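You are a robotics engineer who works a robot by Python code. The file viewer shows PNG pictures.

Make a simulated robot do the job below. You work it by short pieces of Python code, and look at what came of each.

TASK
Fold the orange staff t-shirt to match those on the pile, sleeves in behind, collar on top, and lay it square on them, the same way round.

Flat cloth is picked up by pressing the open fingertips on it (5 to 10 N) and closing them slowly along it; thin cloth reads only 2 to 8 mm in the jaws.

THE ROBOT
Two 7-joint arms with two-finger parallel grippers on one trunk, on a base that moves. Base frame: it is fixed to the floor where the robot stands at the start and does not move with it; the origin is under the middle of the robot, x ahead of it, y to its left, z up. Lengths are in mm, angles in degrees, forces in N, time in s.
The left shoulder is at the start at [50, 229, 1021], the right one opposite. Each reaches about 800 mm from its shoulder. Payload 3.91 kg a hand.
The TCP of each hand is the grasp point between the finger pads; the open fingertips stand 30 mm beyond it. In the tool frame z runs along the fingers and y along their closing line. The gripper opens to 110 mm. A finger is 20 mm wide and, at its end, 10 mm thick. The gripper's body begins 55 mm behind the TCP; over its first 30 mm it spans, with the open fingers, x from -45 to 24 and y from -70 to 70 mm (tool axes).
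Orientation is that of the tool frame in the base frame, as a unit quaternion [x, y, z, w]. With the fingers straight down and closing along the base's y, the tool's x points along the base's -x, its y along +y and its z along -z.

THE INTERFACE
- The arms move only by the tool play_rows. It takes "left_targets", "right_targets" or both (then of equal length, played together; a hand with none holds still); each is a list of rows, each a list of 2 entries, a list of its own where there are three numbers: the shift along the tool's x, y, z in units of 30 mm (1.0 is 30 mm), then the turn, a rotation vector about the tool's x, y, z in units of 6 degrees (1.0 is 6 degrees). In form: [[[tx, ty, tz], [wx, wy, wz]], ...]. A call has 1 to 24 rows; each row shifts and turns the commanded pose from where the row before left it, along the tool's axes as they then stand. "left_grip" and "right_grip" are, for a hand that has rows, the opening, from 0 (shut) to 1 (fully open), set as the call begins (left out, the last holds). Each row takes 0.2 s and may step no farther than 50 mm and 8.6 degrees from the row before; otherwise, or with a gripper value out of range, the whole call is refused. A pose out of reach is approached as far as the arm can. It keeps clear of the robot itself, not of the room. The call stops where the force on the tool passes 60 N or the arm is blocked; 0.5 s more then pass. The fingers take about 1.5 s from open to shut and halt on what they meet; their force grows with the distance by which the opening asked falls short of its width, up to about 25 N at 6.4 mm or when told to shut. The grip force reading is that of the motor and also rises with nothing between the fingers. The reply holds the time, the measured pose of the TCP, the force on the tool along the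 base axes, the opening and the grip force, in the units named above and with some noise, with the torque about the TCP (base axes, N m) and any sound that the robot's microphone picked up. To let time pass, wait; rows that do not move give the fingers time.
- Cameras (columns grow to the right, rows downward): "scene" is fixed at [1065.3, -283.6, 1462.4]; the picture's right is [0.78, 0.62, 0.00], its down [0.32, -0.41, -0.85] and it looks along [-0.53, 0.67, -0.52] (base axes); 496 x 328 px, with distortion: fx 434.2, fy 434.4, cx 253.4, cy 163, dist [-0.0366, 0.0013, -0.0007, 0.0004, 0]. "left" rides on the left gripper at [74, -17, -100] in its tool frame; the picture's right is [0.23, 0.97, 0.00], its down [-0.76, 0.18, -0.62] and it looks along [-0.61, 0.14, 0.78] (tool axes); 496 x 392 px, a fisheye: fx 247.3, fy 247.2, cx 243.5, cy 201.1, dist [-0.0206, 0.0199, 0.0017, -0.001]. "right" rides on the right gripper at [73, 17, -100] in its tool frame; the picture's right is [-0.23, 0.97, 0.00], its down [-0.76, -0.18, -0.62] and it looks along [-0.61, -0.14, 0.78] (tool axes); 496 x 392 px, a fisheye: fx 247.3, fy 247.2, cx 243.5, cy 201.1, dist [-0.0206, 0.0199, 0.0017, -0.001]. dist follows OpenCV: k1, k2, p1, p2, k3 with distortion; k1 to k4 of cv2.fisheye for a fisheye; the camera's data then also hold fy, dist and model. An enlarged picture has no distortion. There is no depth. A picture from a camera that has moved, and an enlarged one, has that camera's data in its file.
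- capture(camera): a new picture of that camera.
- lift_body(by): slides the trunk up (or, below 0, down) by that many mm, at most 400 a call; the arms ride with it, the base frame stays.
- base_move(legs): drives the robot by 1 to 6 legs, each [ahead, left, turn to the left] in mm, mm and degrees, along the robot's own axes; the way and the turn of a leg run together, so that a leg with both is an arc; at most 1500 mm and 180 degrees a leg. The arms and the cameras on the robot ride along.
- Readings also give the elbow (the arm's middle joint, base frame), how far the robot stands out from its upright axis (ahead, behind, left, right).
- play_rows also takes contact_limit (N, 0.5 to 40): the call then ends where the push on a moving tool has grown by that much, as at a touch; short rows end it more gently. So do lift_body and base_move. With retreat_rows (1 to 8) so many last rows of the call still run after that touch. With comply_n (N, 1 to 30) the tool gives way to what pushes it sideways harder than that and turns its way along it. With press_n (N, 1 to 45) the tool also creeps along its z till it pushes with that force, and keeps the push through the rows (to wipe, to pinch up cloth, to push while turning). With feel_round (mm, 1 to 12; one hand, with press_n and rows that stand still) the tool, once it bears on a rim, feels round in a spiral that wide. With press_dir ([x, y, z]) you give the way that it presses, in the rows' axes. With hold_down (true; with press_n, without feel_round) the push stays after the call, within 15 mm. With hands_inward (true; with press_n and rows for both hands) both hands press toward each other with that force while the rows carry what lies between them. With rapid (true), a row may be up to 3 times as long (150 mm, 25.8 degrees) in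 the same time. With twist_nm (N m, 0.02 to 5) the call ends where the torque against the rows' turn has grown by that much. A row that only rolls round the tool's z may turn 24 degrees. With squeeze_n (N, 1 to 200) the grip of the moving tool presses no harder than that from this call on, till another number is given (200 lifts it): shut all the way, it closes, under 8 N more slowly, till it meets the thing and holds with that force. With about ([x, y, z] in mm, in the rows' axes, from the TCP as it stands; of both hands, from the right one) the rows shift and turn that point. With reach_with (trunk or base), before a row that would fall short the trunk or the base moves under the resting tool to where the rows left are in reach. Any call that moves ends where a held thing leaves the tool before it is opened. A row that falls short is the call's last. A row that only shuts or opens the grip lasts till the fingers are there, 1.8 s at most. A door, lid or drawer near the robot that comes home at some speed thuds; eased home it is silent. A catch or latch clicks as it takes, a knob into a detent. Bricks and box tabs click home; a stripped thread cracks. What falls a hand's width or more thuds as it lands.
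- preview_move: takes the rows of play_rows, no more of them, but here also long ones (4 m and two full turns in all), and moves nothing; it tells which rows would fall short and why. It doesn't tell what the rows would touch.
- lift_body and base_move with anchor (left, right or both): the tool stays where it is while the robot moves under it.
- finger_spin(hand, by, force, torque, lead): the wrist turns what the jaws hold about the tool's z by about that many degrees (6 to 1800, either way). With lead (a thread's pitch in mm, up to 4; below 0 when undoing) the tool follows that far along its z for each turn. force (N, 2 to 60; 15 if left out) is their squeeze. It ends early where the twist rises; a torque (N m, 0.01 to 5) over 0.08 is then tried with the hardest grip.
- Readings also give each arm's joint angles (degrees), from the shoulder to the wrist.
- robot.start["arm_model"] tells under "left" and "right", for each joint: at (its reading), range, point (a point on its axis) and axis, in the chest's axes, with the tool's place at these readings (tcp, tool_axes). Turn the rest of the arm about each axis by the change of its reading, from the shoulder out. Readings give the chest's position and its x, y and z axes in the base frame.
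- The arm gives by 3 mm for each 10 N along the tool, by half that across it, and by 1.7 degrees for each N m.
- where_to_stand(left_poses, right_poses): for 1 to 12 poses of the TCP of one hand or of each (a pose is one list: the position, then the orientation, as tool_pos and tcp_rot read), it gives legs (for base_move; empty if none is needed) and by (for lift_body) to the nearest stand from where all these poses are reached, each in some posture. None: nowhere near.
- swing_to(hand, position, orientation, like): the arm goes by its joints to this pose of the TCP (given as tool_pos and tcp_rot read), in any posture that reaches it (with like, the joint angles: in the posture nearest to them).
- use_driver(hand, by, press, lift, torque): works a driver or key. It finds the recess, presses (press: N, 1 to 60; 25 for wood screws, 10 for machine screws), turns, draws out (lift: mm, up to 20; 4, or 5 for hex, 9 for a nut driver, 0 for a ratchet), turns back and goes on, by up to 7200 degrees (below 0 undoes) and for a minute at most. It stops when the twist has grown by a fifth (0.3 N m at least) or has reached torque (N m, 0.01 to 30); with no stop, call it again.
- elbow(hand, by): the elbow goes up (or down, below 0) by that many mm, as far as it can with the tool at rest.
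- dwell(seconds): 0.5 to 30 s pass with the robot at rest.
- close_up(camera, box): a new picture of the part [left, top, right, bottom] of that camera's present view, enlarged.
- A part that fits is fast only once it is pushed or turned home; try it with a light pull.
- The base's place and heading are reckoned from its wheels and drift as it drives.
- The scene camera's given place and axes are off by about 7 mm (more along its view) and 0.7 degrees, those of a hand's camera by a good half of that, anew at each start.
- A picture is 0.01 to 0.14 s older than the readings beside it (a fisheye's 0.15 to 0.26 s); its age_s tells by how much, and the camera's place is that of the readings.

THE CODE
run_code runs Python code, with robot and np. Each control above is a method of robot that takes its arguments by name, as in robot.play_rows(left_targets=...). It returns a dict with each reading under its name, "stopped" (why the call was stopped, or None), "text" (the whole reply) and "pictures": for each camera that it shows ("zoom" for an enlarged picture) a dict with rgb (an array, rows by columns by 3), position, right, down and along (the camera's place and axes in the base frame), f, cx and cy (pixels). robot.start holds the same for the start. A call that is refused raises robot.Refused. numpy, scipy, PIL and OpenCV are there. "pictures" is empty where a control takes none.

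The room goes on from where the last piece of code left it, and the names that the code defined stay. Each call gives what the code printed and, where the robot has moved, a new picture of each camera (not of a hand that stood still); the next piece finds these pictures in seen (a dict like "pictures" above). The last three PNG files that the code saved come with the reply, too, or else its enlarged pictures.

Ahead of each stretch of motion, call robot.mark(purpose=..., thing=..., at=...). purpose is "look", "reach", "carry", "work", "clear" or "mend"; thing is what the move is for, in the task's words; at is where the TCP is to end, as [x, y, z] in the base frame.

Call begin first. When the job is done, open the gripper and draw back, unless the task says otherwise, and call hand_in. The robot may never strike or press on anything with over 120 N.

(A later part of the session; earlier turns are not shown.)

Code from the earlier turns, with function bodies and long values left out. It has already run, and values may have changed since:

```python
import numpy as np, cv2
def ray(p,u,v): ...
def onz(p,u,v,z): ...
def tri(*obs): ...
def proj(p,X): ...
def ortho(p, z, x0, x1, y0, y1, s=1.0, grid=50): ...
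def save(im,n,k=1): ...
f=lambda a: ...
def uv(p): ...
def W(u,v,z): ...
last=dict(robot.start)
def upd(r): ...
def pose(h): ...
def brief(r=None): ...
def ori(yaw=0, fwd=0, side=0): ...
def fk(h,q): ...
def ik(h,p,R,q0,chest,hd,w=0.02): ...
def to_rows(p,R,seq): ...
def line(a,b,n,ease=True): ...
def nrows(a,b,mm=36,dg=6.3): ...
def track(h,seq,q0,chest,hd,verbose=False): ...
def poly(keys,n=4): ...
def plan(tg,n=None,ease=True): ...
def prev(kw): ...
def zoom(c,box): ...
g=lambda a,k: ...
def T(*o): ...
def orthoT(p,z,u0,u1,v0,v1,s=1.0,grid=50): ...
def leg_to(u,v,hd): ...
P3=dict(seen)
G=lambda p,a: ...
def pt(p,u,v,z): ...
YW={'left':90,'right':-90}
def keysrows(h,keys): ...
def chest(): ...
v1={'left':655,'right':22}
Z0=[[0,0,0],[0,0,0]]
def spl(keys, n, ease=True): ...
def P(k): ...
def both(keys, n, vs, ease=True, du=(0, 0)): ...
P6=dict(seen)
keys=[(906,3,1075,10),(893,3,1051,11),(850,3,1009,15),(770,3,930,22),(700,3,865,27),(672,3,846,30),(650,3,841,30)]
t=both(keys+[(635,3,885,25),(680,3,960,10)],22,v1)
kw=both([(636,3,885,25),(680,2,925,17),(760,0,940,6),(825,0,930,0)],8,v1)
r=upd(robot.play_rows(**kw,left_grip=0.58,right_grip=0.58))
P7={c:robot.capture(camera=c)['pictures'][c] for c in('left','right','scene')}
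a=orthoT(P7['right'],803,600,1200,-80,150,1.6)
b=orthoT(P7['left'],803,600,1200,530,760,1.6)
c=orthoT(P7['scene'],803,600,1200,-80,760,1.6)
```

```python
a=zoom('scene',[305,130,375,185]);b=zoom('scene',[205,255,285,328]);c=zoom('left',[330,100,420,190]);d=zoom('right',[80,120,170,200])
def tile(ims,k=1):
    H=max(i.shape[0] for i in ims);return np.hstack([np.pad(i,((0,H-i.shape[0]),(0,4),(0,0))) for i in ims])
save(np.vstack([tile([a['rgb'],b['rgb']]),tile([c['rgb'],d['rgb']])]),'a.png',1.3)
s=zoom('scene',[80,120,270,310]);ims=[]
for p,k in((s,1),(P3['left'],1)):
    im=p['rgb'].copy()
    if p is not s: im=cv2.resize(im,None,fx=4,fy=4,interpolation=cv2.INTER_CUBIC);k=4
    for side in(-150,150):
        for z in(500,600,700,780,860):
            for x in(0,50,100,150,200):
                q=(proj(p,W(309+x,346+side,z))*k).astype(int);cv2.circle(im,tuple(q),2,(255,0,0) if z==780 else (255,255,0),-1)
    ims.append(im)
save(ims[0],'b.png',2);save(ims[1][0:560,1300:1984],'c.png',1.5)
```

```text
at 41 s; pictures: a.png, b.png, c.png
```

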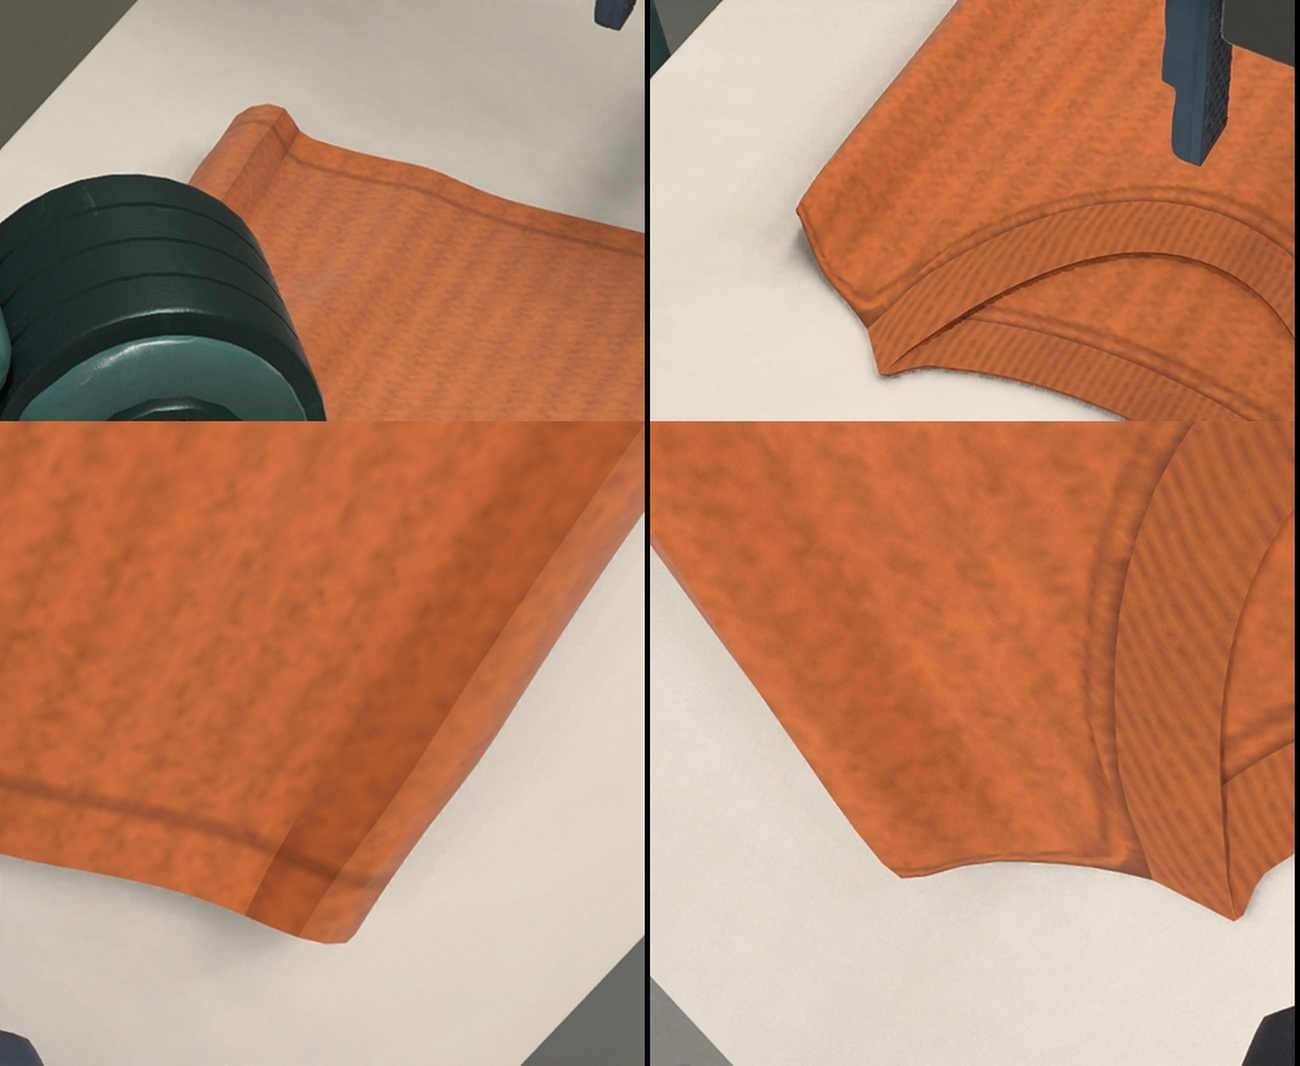

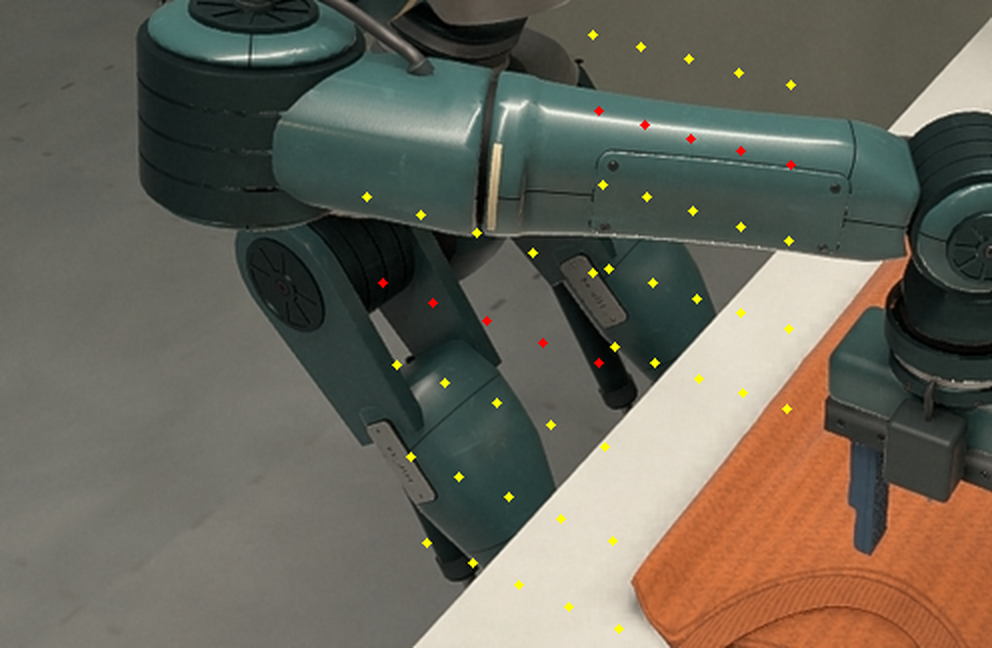

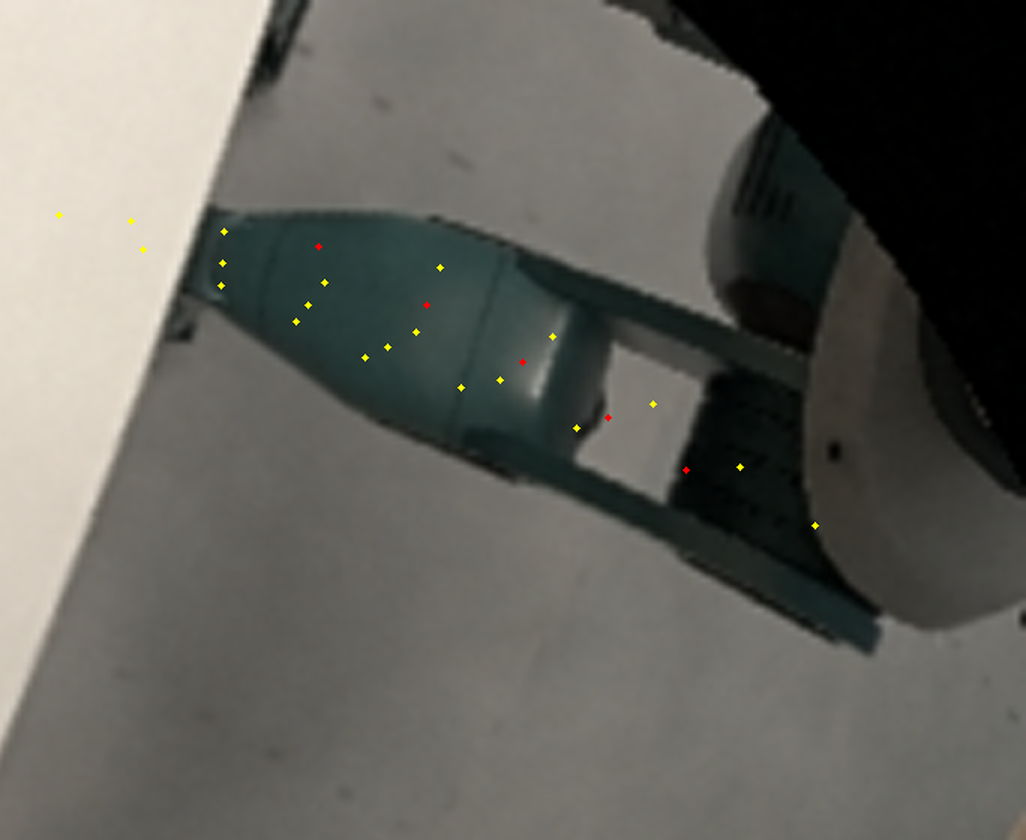

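```python
u2={'left':920,'right':923};v2={'left':656,'right':23}
up2=[(921,0,831,0),(917,1,870,0),(890,2,938,0),(830,2,1012,-2),(750,2,1060,-6),(672,2,1075,-10)]
dn2=[(672,3,1075,-10),(684,3,1050,-11),(727,3,1008,-15),(807,3,929,-22),(877,3,864,-28),(902,3,845,-32),(918,3,839,-33)]
for h in YW:
    q=np.array(last[h+'_joint angles']);o=[]
    for k in up2+dn2+[(930,3,885,-25)]:
        q,e=ik(h,W(k[0],v2[h],k[2]),ori(YW[h],k[3]),q,W(419,346,1138),10.3,0.05);o.append((int(e),int(q[3]),int(q[5])))
    print(h,o)
print('first lift: far hem corner',uv(onz(P6['left'],155,80,802)))
robot.mark(purpose='reach',thing='orange t-shirt, far fold line',at=W(923,23,831).tolist())
r=upd(robot.base_move(legs=[[108,0,0]]));brief(r)
P8={c:robot.capture(camera=c)['pictures'][c] for c in('left','right','scene')}
a=orthoT(P8['right'],803,600,1200,-80,150,1.6);b=orthoT(P8['left'],803,600,1200,530,760,1.6)
save(np.hstack([b,a]),'a.png')
```

```text
left [(0, 85, 69), (0, 89, 74), (0, 98, 82), (0, 110, 94), (0, 122, 105), (0, 133, 111), (0, 133, 111), (0, 132, 108), (0, 123, 103), (0, 101, 96), (0, 72, 96), (0, 56, 99), (0, 46, 101), (0, 57, 98)]
right [(0, 85, 68), (0, 88, 73), (0, 97, 81), (0, 109, 94), (0, 121, 105), (0, 132, 111), (0, 132, 111), (0, 131, 108), (0, 123, 101), (0, 100, 92), (0, 72, 92), (0, 55, 96), (0, 45, 98), (0, 56, 95)]
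first lift: far hem corner [1097.8  679.4  802. ]
t 42.0 stopped None base [350.2, 414.1, 10.3] chest [353.4, 416.5, 1137.4]
  left uvz [937.3 657.4 928.9] F [0.7, 0.1, -0.3] w 63.2 0.0 q [98.7, 51.3, -105.9, 86.3, -84.1, 81.3, -55.6] elb [ 677.1  805.9 1164. ]
  right uvz [938.6  23.4 927.8] F [0.8, 0.0, 0.0] w 63.6 0.1 q [99.7, 51.8, -107.6, 85.0, -83.3, 80.9, -58.5] elb [ 674.5 -114.4 1165.9]
at 42 s; pictures: scene, right, left, a.png
```

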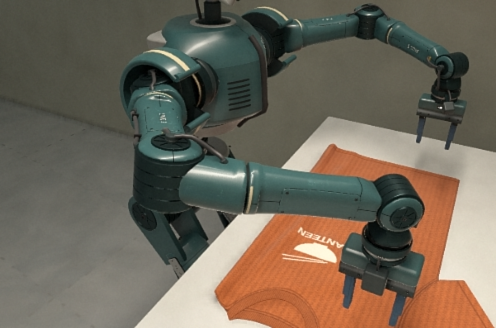

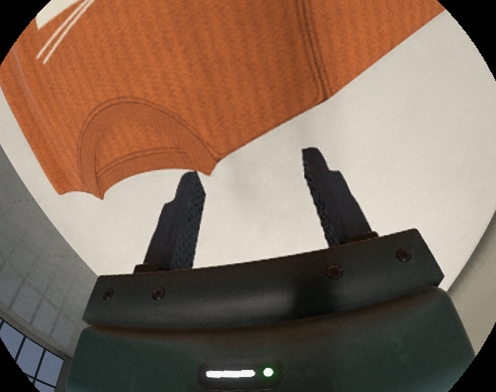

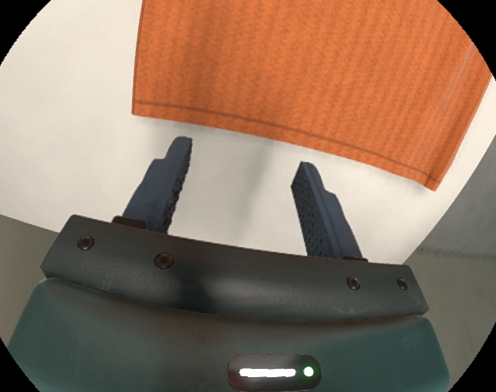

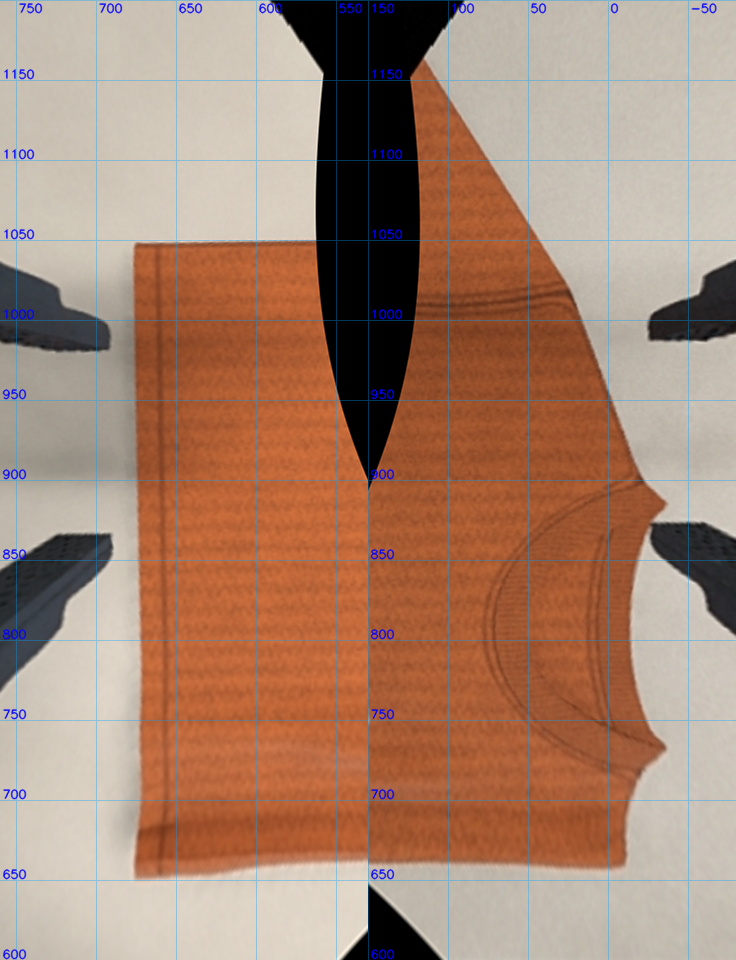

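```python
r=upd(robot.capture(camera='scene'));brief(r)
P8={c:robot.capture(camera=c)['pictures'][c] for c in('left','right','scene')}
print(P8['left']['position'],P8['left']['along'])
a=orthoT(P8['right'],803,540,1200,-80,150,1.4);b=orthoT(P8['left'],803,540,1200,530,760,1.4)
save(np.hstack([b,a]),'a.png')
def tips(h,w=None):
    p,R=pose(h);w=last[h+'_gripper_width']
    return [p+R.apply([x,s*y,30]) for s in(-1,1) for y in(w/2,) for x in(-10,10)]
def show_tips(box):
    z=zoom('scene',box);im=cv2.resize(z['rgb'],None,fx=1.5,fy=1.5,interpolation=cv2.INTER_CUBIC)
    for h in YW:
        for t in tips(h): cv2.circle(im,tuple(((proj(z,t)+.5)*1.5-.5).round().astype(int)),2,(0,255,0),-1)
    return im
save(tile([show_tips([330,250,420,328]),show_tips([400,90,480,165])]),'b.png')
```

```text
t None stopped None base None chest None
[ 835.6  744.4 1028.4] [-0.2548  0.5705 -0.7807]
at 42 s; pictures: a.png, b.png
```

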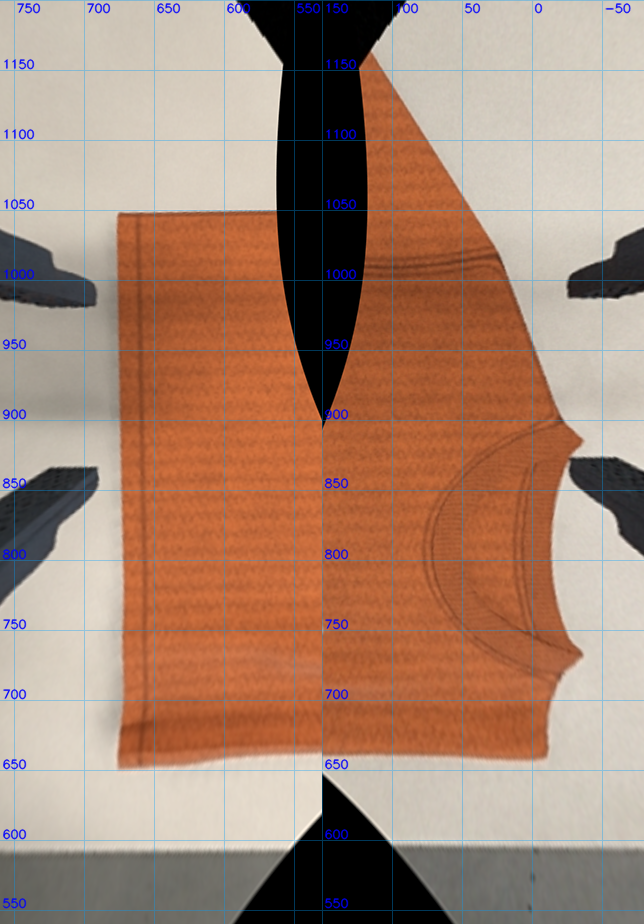

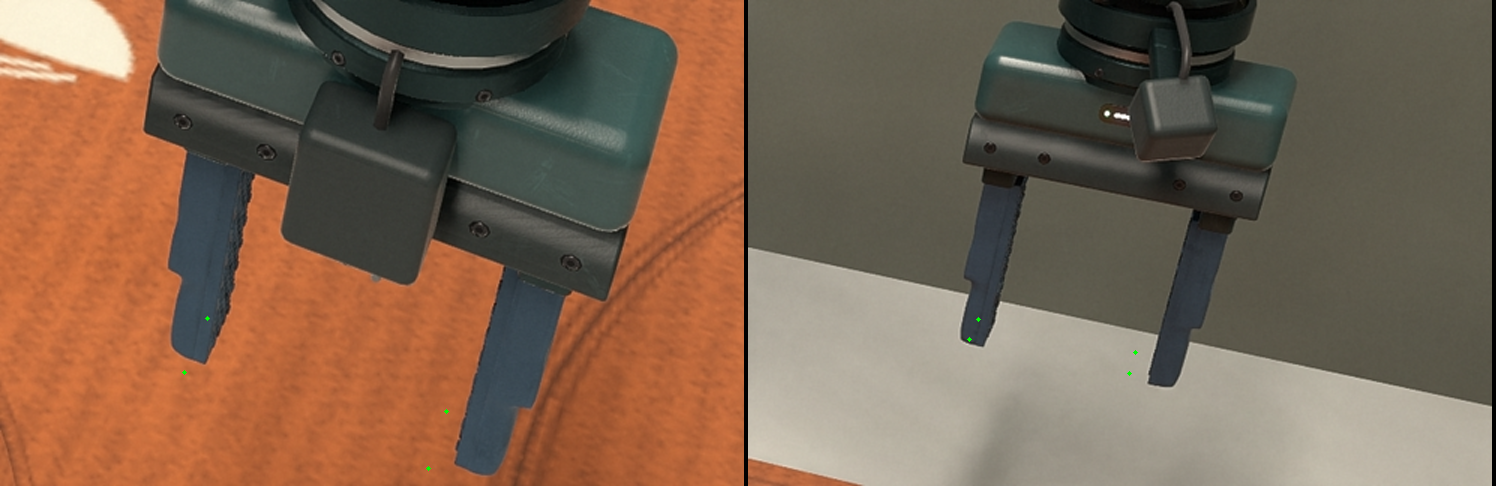

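```python
robot.mark(purpose='reach',thing='orange t-shirt, far fold line',at=W(923,23,831).tolist())
r=upd(robot.play_rows(**plan({h:(W(u2[h],v2[h],839),ori(YW[h])) for h in YW},n=4)))
r=upd(robot.play_rows(left_targets=[Z0]*8,right_targets=[Z0]*8,press_n=7.5));brief(r)
P9={c:robot.capture(camera=c)['pictures'][c] for c in('left','right','scene')}
a=orthoT(P9['right'],803,640,1100,-80,150,1.6);b=orthoT(P9['left'],803,640,1100,530,760,1.6)
save(np.hstack([b,a]),'a.png')
```

```text
t 44.9 stopped None base [350.0, 414.1, 10.3] chest [349.5, 415.9, 1137.5]
  left uvz [918.  656.1 829.8] F [-1.1, -0.1, 8.1] w 63.6 0.0 q [87.8, 51.1, -108.4, 86.8, -90.6, 69.8, -53.9] elb [ 678.6  804.6 1123. ]
  right uvz [920.6  23.6 831.2] F [-0.8, -0.9, 7.7] w 63.6 0.6 q [88.8, 51.8, -109.8, 85.3, -89.1, 69.1, -56.5] elb [ 675.5 -114.6 1126. ]
at 45 s; pictures: scene, right, left, a.png
```

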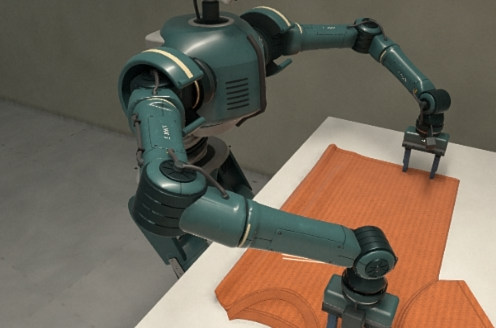

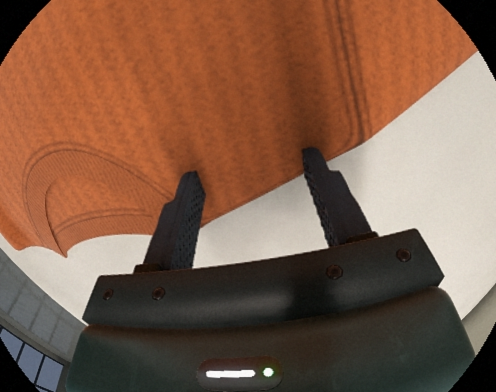

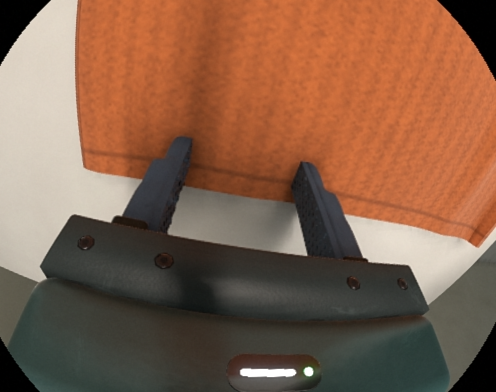

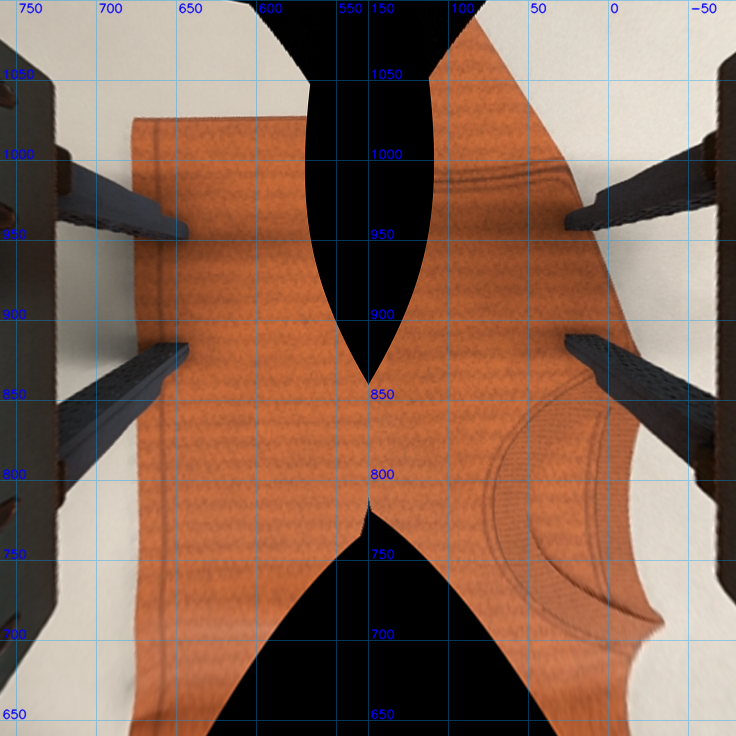

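```python
robot.mark(purpose='work',thing='orange t-shirt, pinch on the far fold line',at=W(921,23,831).tolist())
r=upd(robot.play_rows(left_targets=[Z0]*6,right_targets=[Z0]*6,press_n=7.5,left_grip=0,right_grip=0,squeeze_n=7.5));brief(r)
a=zoom('right',[180,90,320,230])['rgb'];b=zoom('left',[180,90,320,230])['rgb']
save(np.hstack([a,b]),'a.png',1.3)
save(zoom('scene',[200,120,496,328])['rgb'],'b.png',2.5)
```

```text
t 50.7 stopped None base [350.0, 414.1, 10.3] chest [349.7, 415.9, 1137.5]
  left uvz [918.5 655.6 829.7] F [-0.5, -1.5, 7.3] w 5.1 8.4 q [87.5, 51.1, -108.1, 86.6, -90.4, 69.8, -54.3] elb [ 678.7  804.6 1122.1]
  right uvz [921.6  23.9 831.3] F [0.0, 0.3, 7.3] w 5.9 8.7 q [88.6, 51.7, -109.5, 85.1, -89.0, 69.2, -56.9] elb [ 675.7 -113.6 1126. ]
at 51 s; pictures: scene, right, left, a.png, b.png
```

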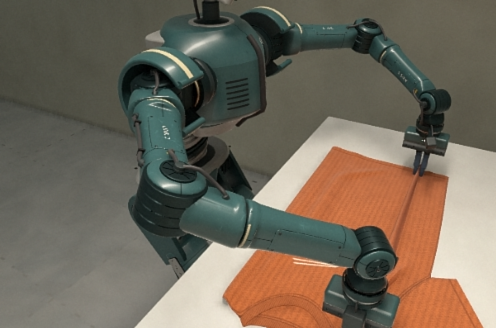

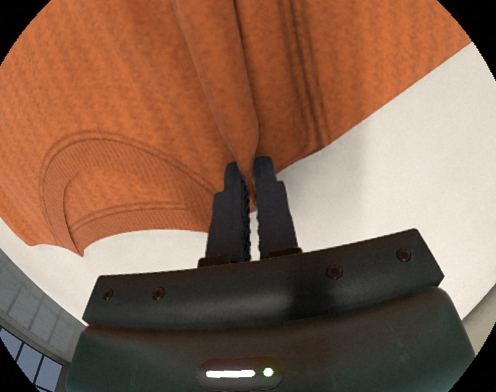

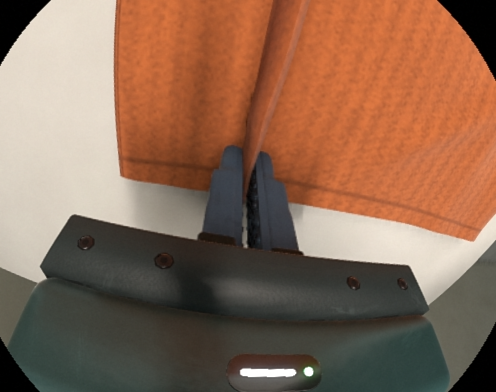

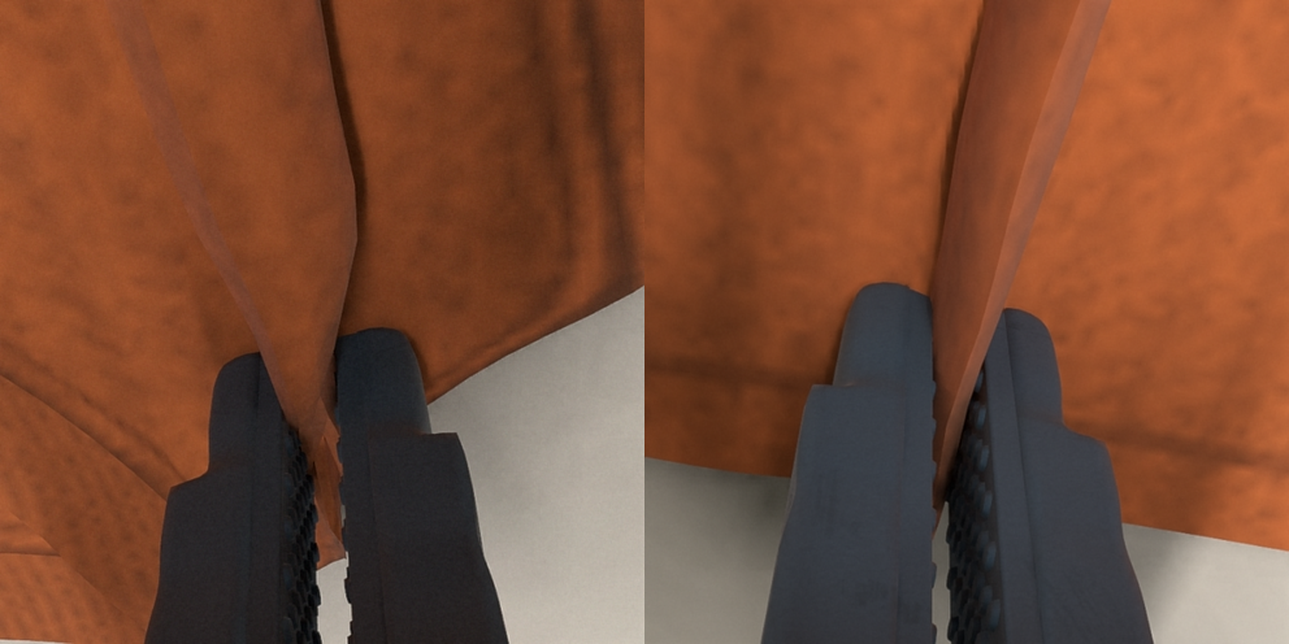

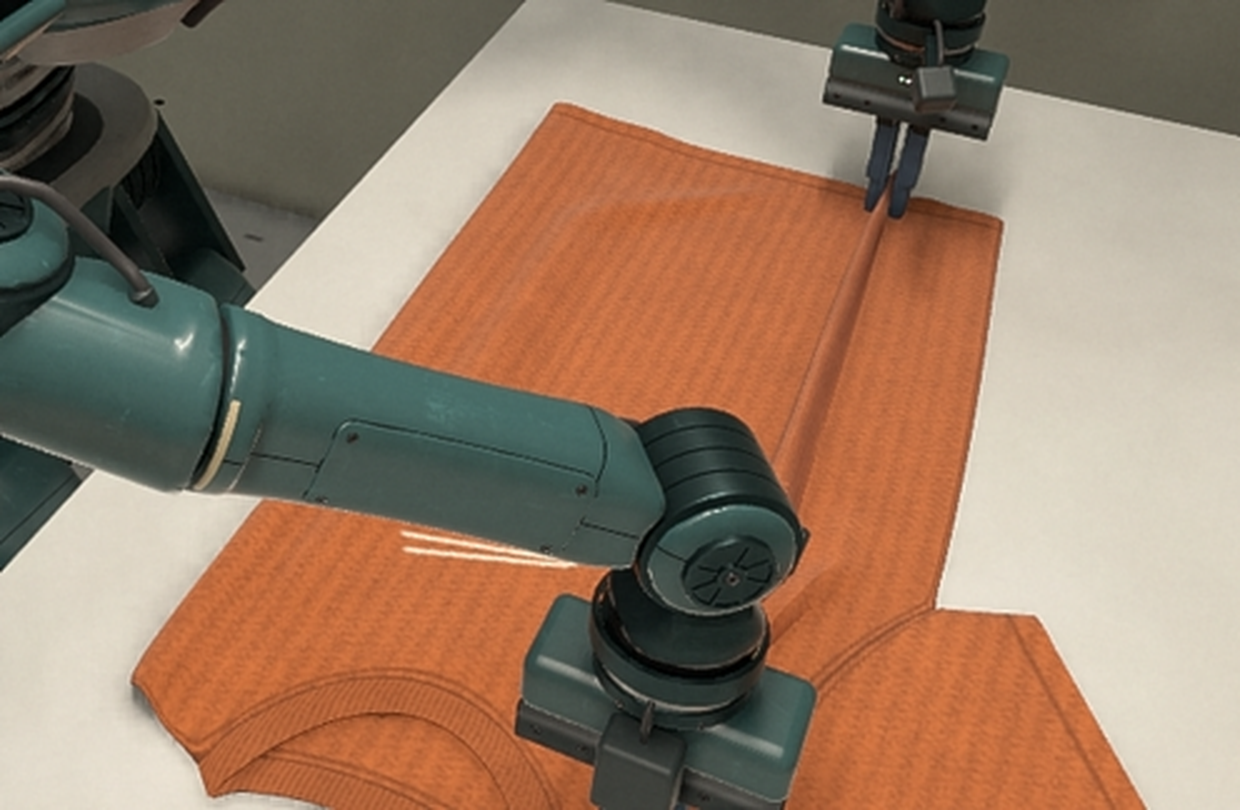

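```python
P10={c:robot.capture(camera=c)['pictures'][c] for c in('left','right','scene')}
up2=[(920,0,831,0),(916,1,870,0),(888,2,936,0),(830,2,1008,-2),(755,2,1056,-6),(680,2,1074,-10)]
kw=both(up2,17,v2,du=(-1,1))
r=prev(kw)
if 'every row' in r['text']:
    for h in kw: kw[h]=[Z0]*2+kw[h]+[Z0]*2
    robot.mark(purpose='work',thing='orange t-shirt, fold far side and sleeve under',at=W(680,21,1074).tolist())
    r=upd(robot.play_rows(**kw,left_grip=0,right_grip=0,squeeze_n=200));brief(r)
    save(zoom('scene',[200,30,496,328])['rgb'],'b.png',2.5)
save(orthoT(P10['scene'],806,600,1200,-80,760,1.2),'a.png')
```

```text
preview: every row is in reach
t 55.0 stopped None base [350.1, 414.1, 10.3] chest [350.9, 416.2, 1137.5]
  left uvz [ 678.2  657.  1069.7] F [0.1, -1.4, -0.1] w 4.3 25.0 q [117.2, 81.4, -90.9, 132.8, -60.2, 111.5, -32.5] elb [ 528.8  878.7 1167. ]
  right uvz [ 680.3   22.5 1068.9] F [-0.1, 1.3, -0.3] w 4.7 25.0 q [119.3, 83.3, -93.3, 131.7, -61.7, 112.6, -35.6] elb [ 518.8 -187.8 1164.1]
at 55 s; pictures: scene, right, left, b.png, a.png
```

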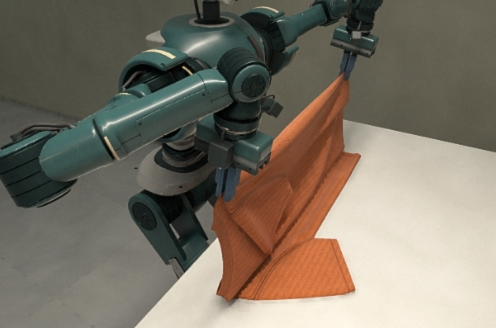

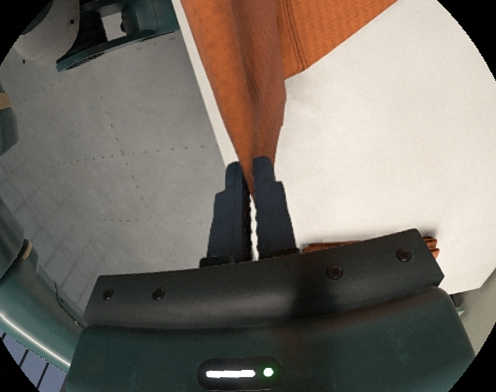

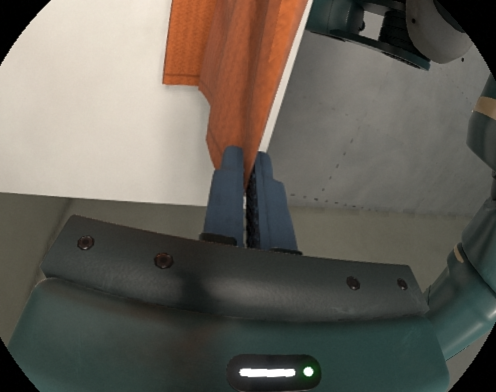

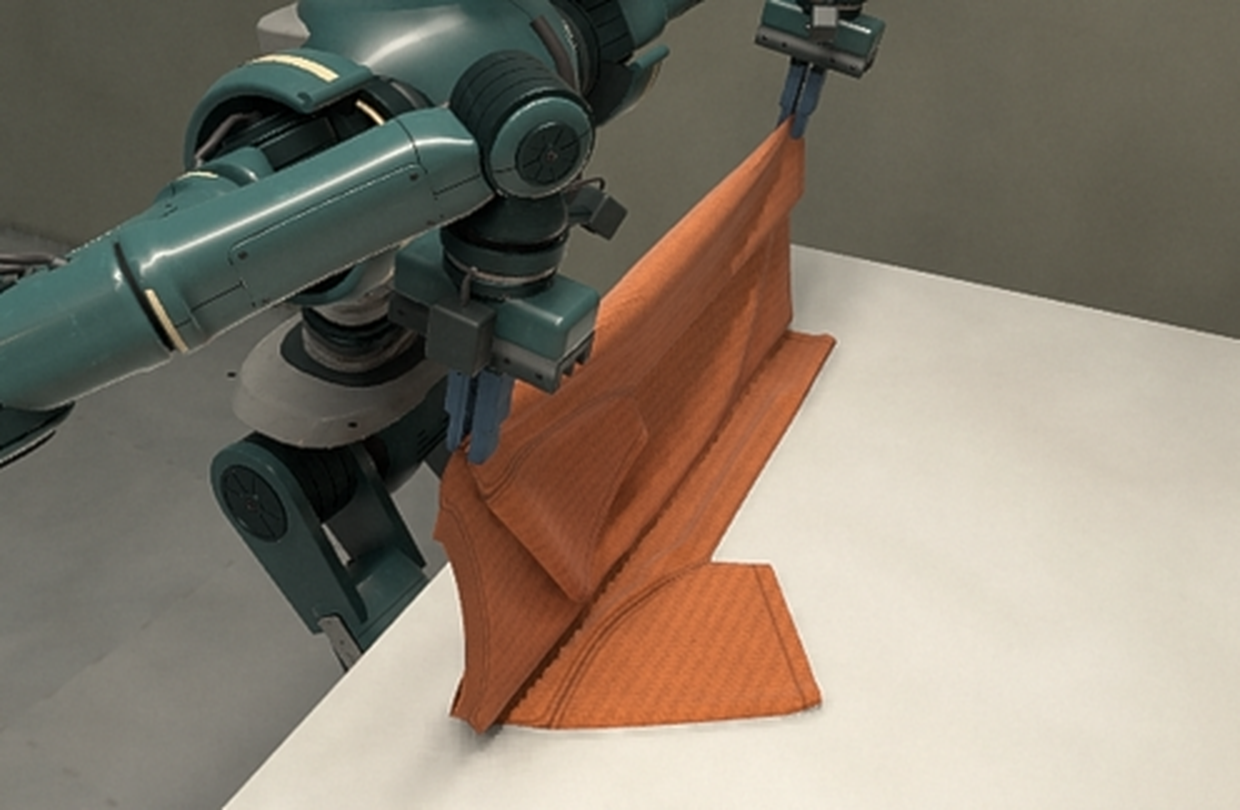

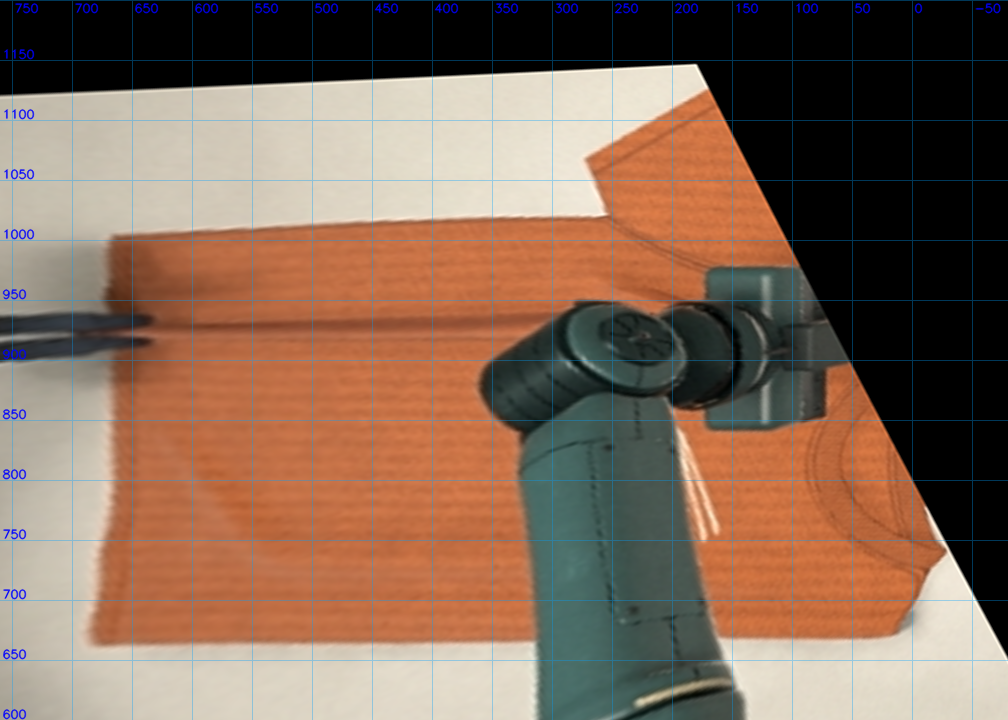

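```python
P11={c:robot.capture(camera=c)['pictures'][c] for c in('left','right','scene')}
z=zoom('scene',[205,140,375,310]);save(z['rgb'],'a.png',2.2)
save(orthoT(P11['scene'],802,560,1000,-80,760,1.4),'b.png')
save(tile([zoom('left',[150,0,330,180])['rgb'],zoom('right',[170,0,350,180])['rgb']]),'c.png',1.4)
print('near flap hem corner',uv(onz(P11['left'],163,83,802)))
```

```text
near flap hem corner [749.4 670.2 802. ]
at 56 s; pictures: a.png, b.png, c.png
```

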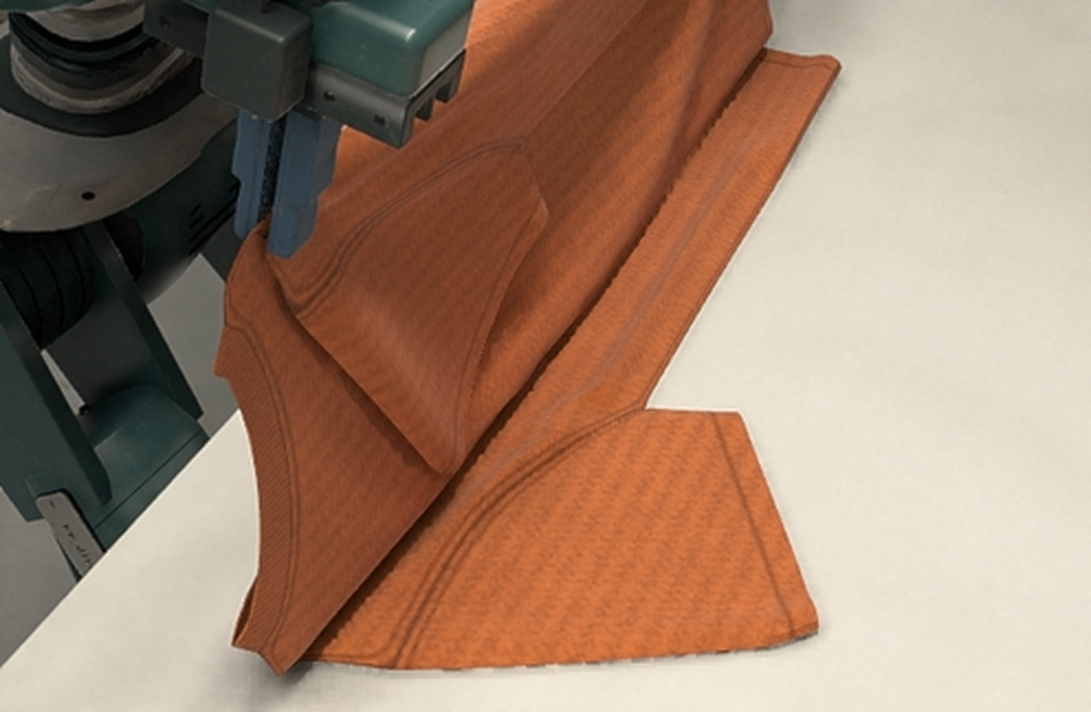

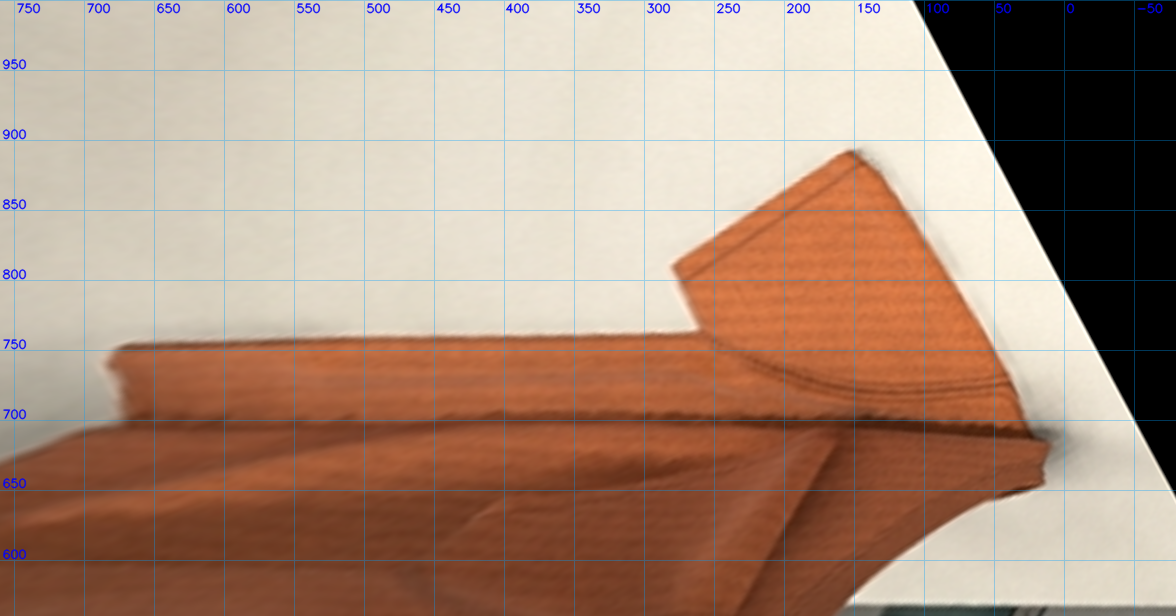

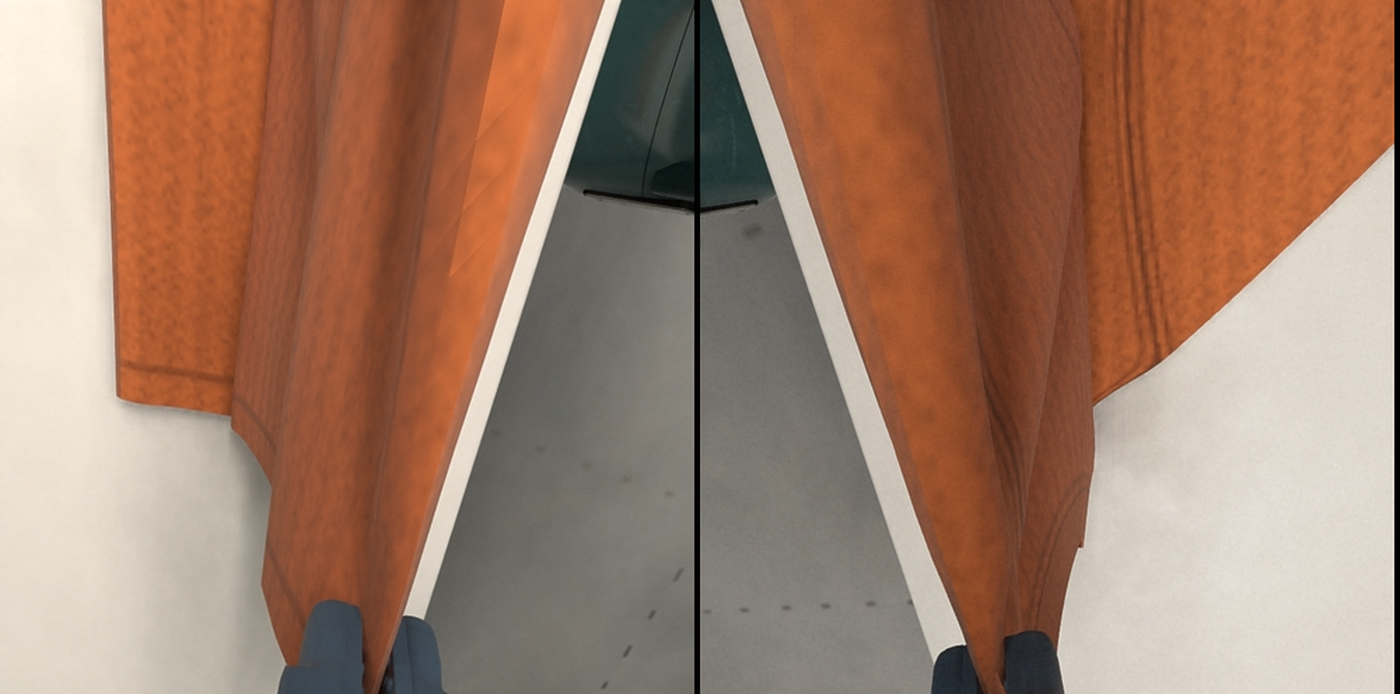

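```python
dn2=[(679,3,1069,-10),(690,3,1053,-11),(727,3,1031,-14),(778,3,992,-19),(838,3,929,-25),(886,3,868,-30),(905,3,847,-33),(919,3,838,-34)]
kw=both(dn2,19,v2,du=(-1,1))
r=prev(kw)
if 'every row' in r['text']:
    for h in kw: kw[h]=kw[h]+[Z0]
    robot.mark(purpose='work',thing='orange t-shirt, fold far side and sleeve under',at=W(920,20,838).tolist())
    r=upd(robot.play_rows(**kw));brief(r)
    save(zoom('scene',[200,100,496,328])['rgb'],'b.png',2.5)
    P12={c:robot.capture(camera=c)['pictures'][c] for c in('left','right','scene')}
    a=orthoT(P12['right'],810,600,1000,-80,150,1.6);b=orthoT(P12['left'],810,600,1000,530,760,1.6)
    save(np.hstack([b,a]),'a.png');save(orthoT(P12['scene'],810,560,1000,-80,760,1.4),'c.png')
```

```text
preview: every row is in reach
t 60.6 stopped None base [350.1, 414.1, 10.3] chest [350.9, 416.2, 1137.5]
  left uvz [917.8 658.9 837.1] F [-0.5, -0.1, 1.2] w 4.3 25.2 q [82.6, 29.6, -108.7, 45.4, -70.3, 102.6, -75.7] elb [ 745.4  712.2 1094.9]
  right uvz [918.2  21.5 837.4] F [0.0, 0.6, 0.0] w 4.3 24.5 q [82.9, 29.7, -110.1, 43.5, -69.7, 102.8, -78.3] elb [ 744.5  -19.3 1095.9]
at 61 s; pictures: scene, right, left, b.png, a.png, c.png
```

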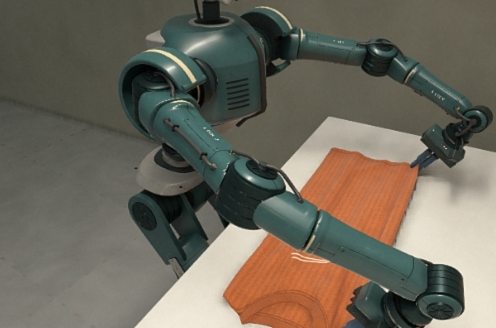

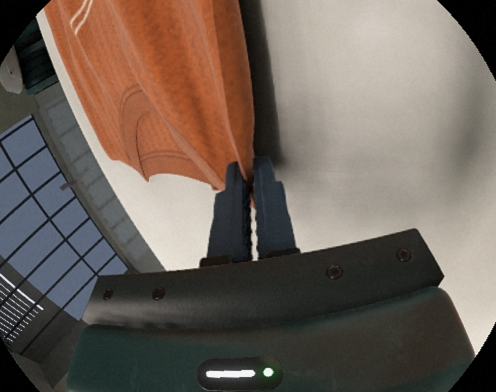

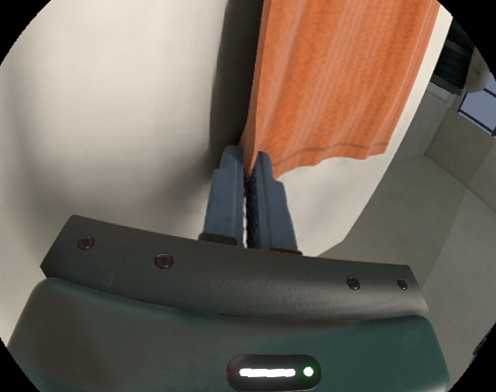

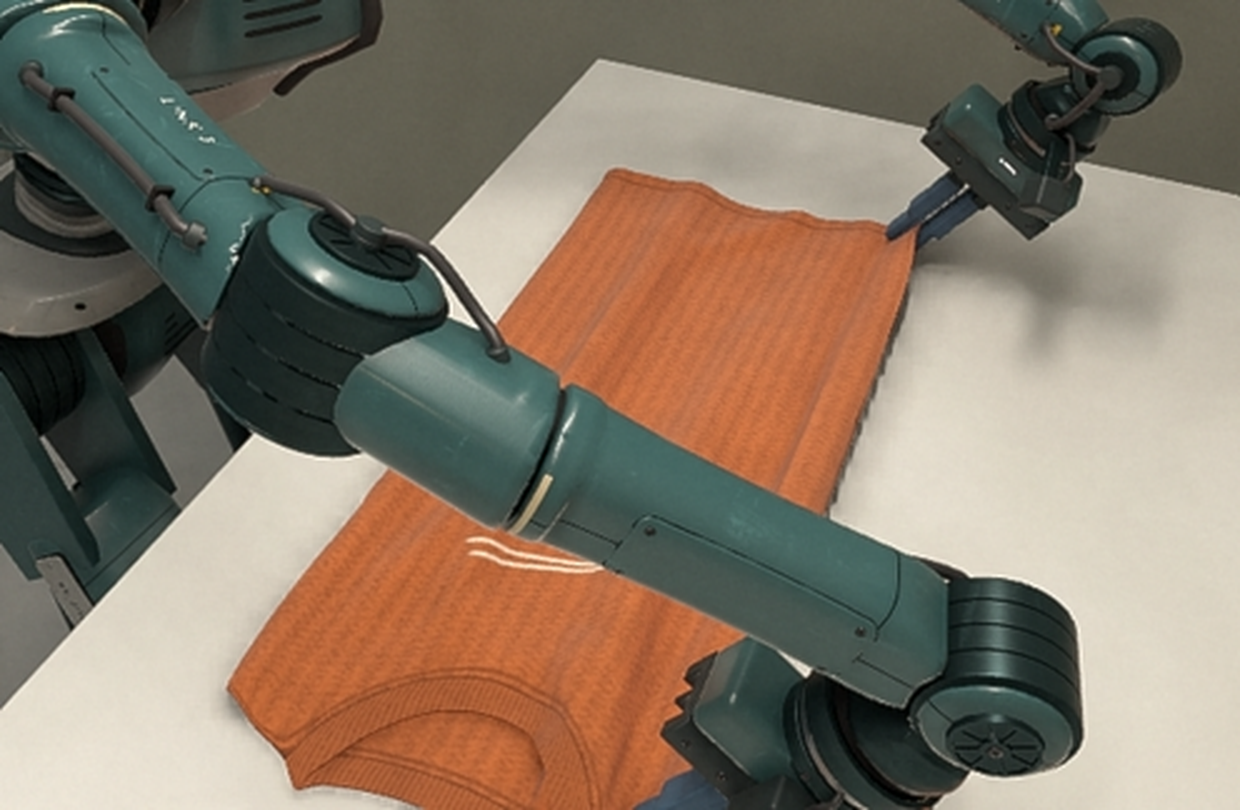

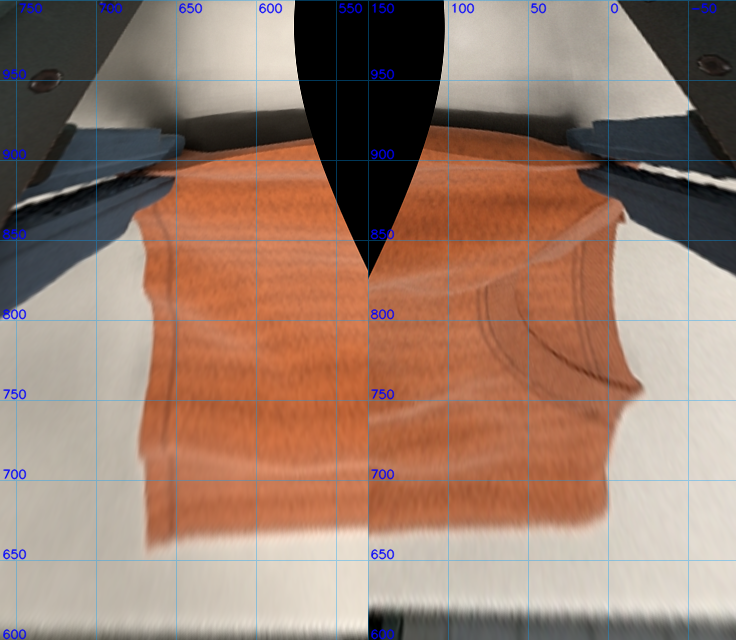

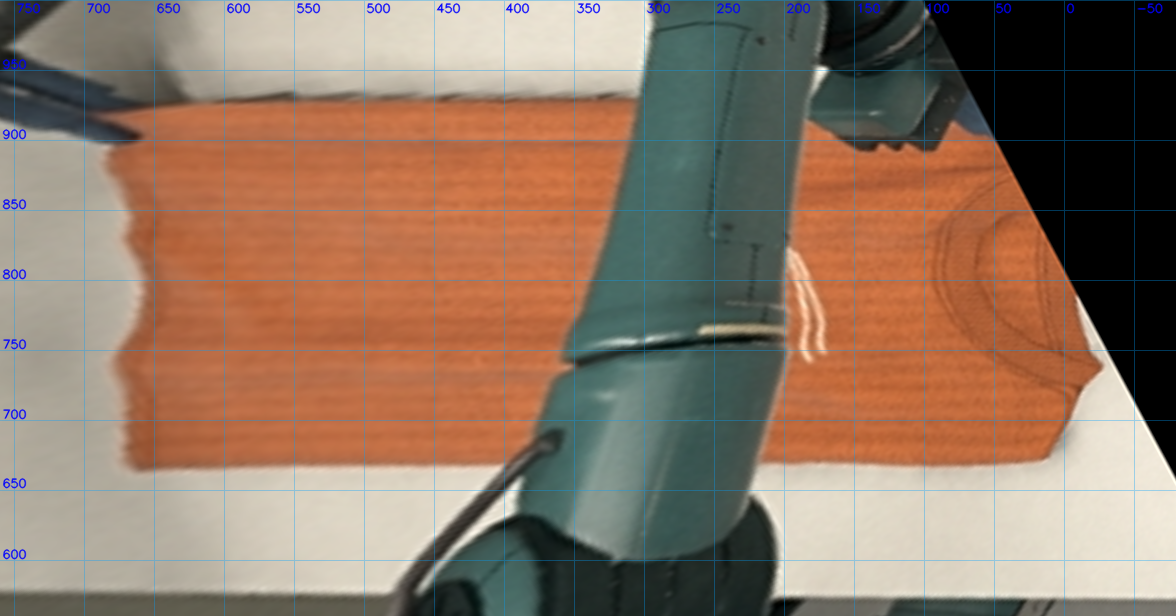

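```python
kw=both([(918,3,838,-34),(937,3,839,-34)],4,v2,du=(-1,1))
r=prev(kw)
if 'every row' in r['text']:
    for h in kw: kw[h]=kw[h]+[Z0]
    robot.mark(purpose='work',thing='orange t-shirt, smooth the far fold',at=W(938,20,839).tolist())
    r=upd(robot.play_rows(**kw));brief(r)
    save(zoom('scene',[200,100,496,328])['rgb'],'b.png',2.5)
    P12={c:robot.capture(camera=c)['pictures'][c] for c in('left','right','scene')}
    save(orthoT(P12['scene'],810,560,1000,-80,760,1.4),'c.png')
```

```text
preview: every row is in reach
t 62.2 stopped None base [350.0, 414.1, 10.3] chest [350.9, 416.2, 1137.5]
  left uvz [935.5 659.3 838.6] F [-0.7, -0.4, 1.1] w 4.3 25.4 q [81.2, 23.6, -108.6, 32.9, -70.6, 105.4, -81.8] elb [ 757.   681.7 1086.8]
  right uvz [938.   19.3 839. ] F [-0.5, 0.9, -0.2] w 4.3 25.5 q [81.3, 23.2, -110.2, 29.8, -70.3, 105.3, -85.1] elb [ 757.4   12.6 1085.9]
at 62 s; pictures: scene, right, left, b.png, c.png
```

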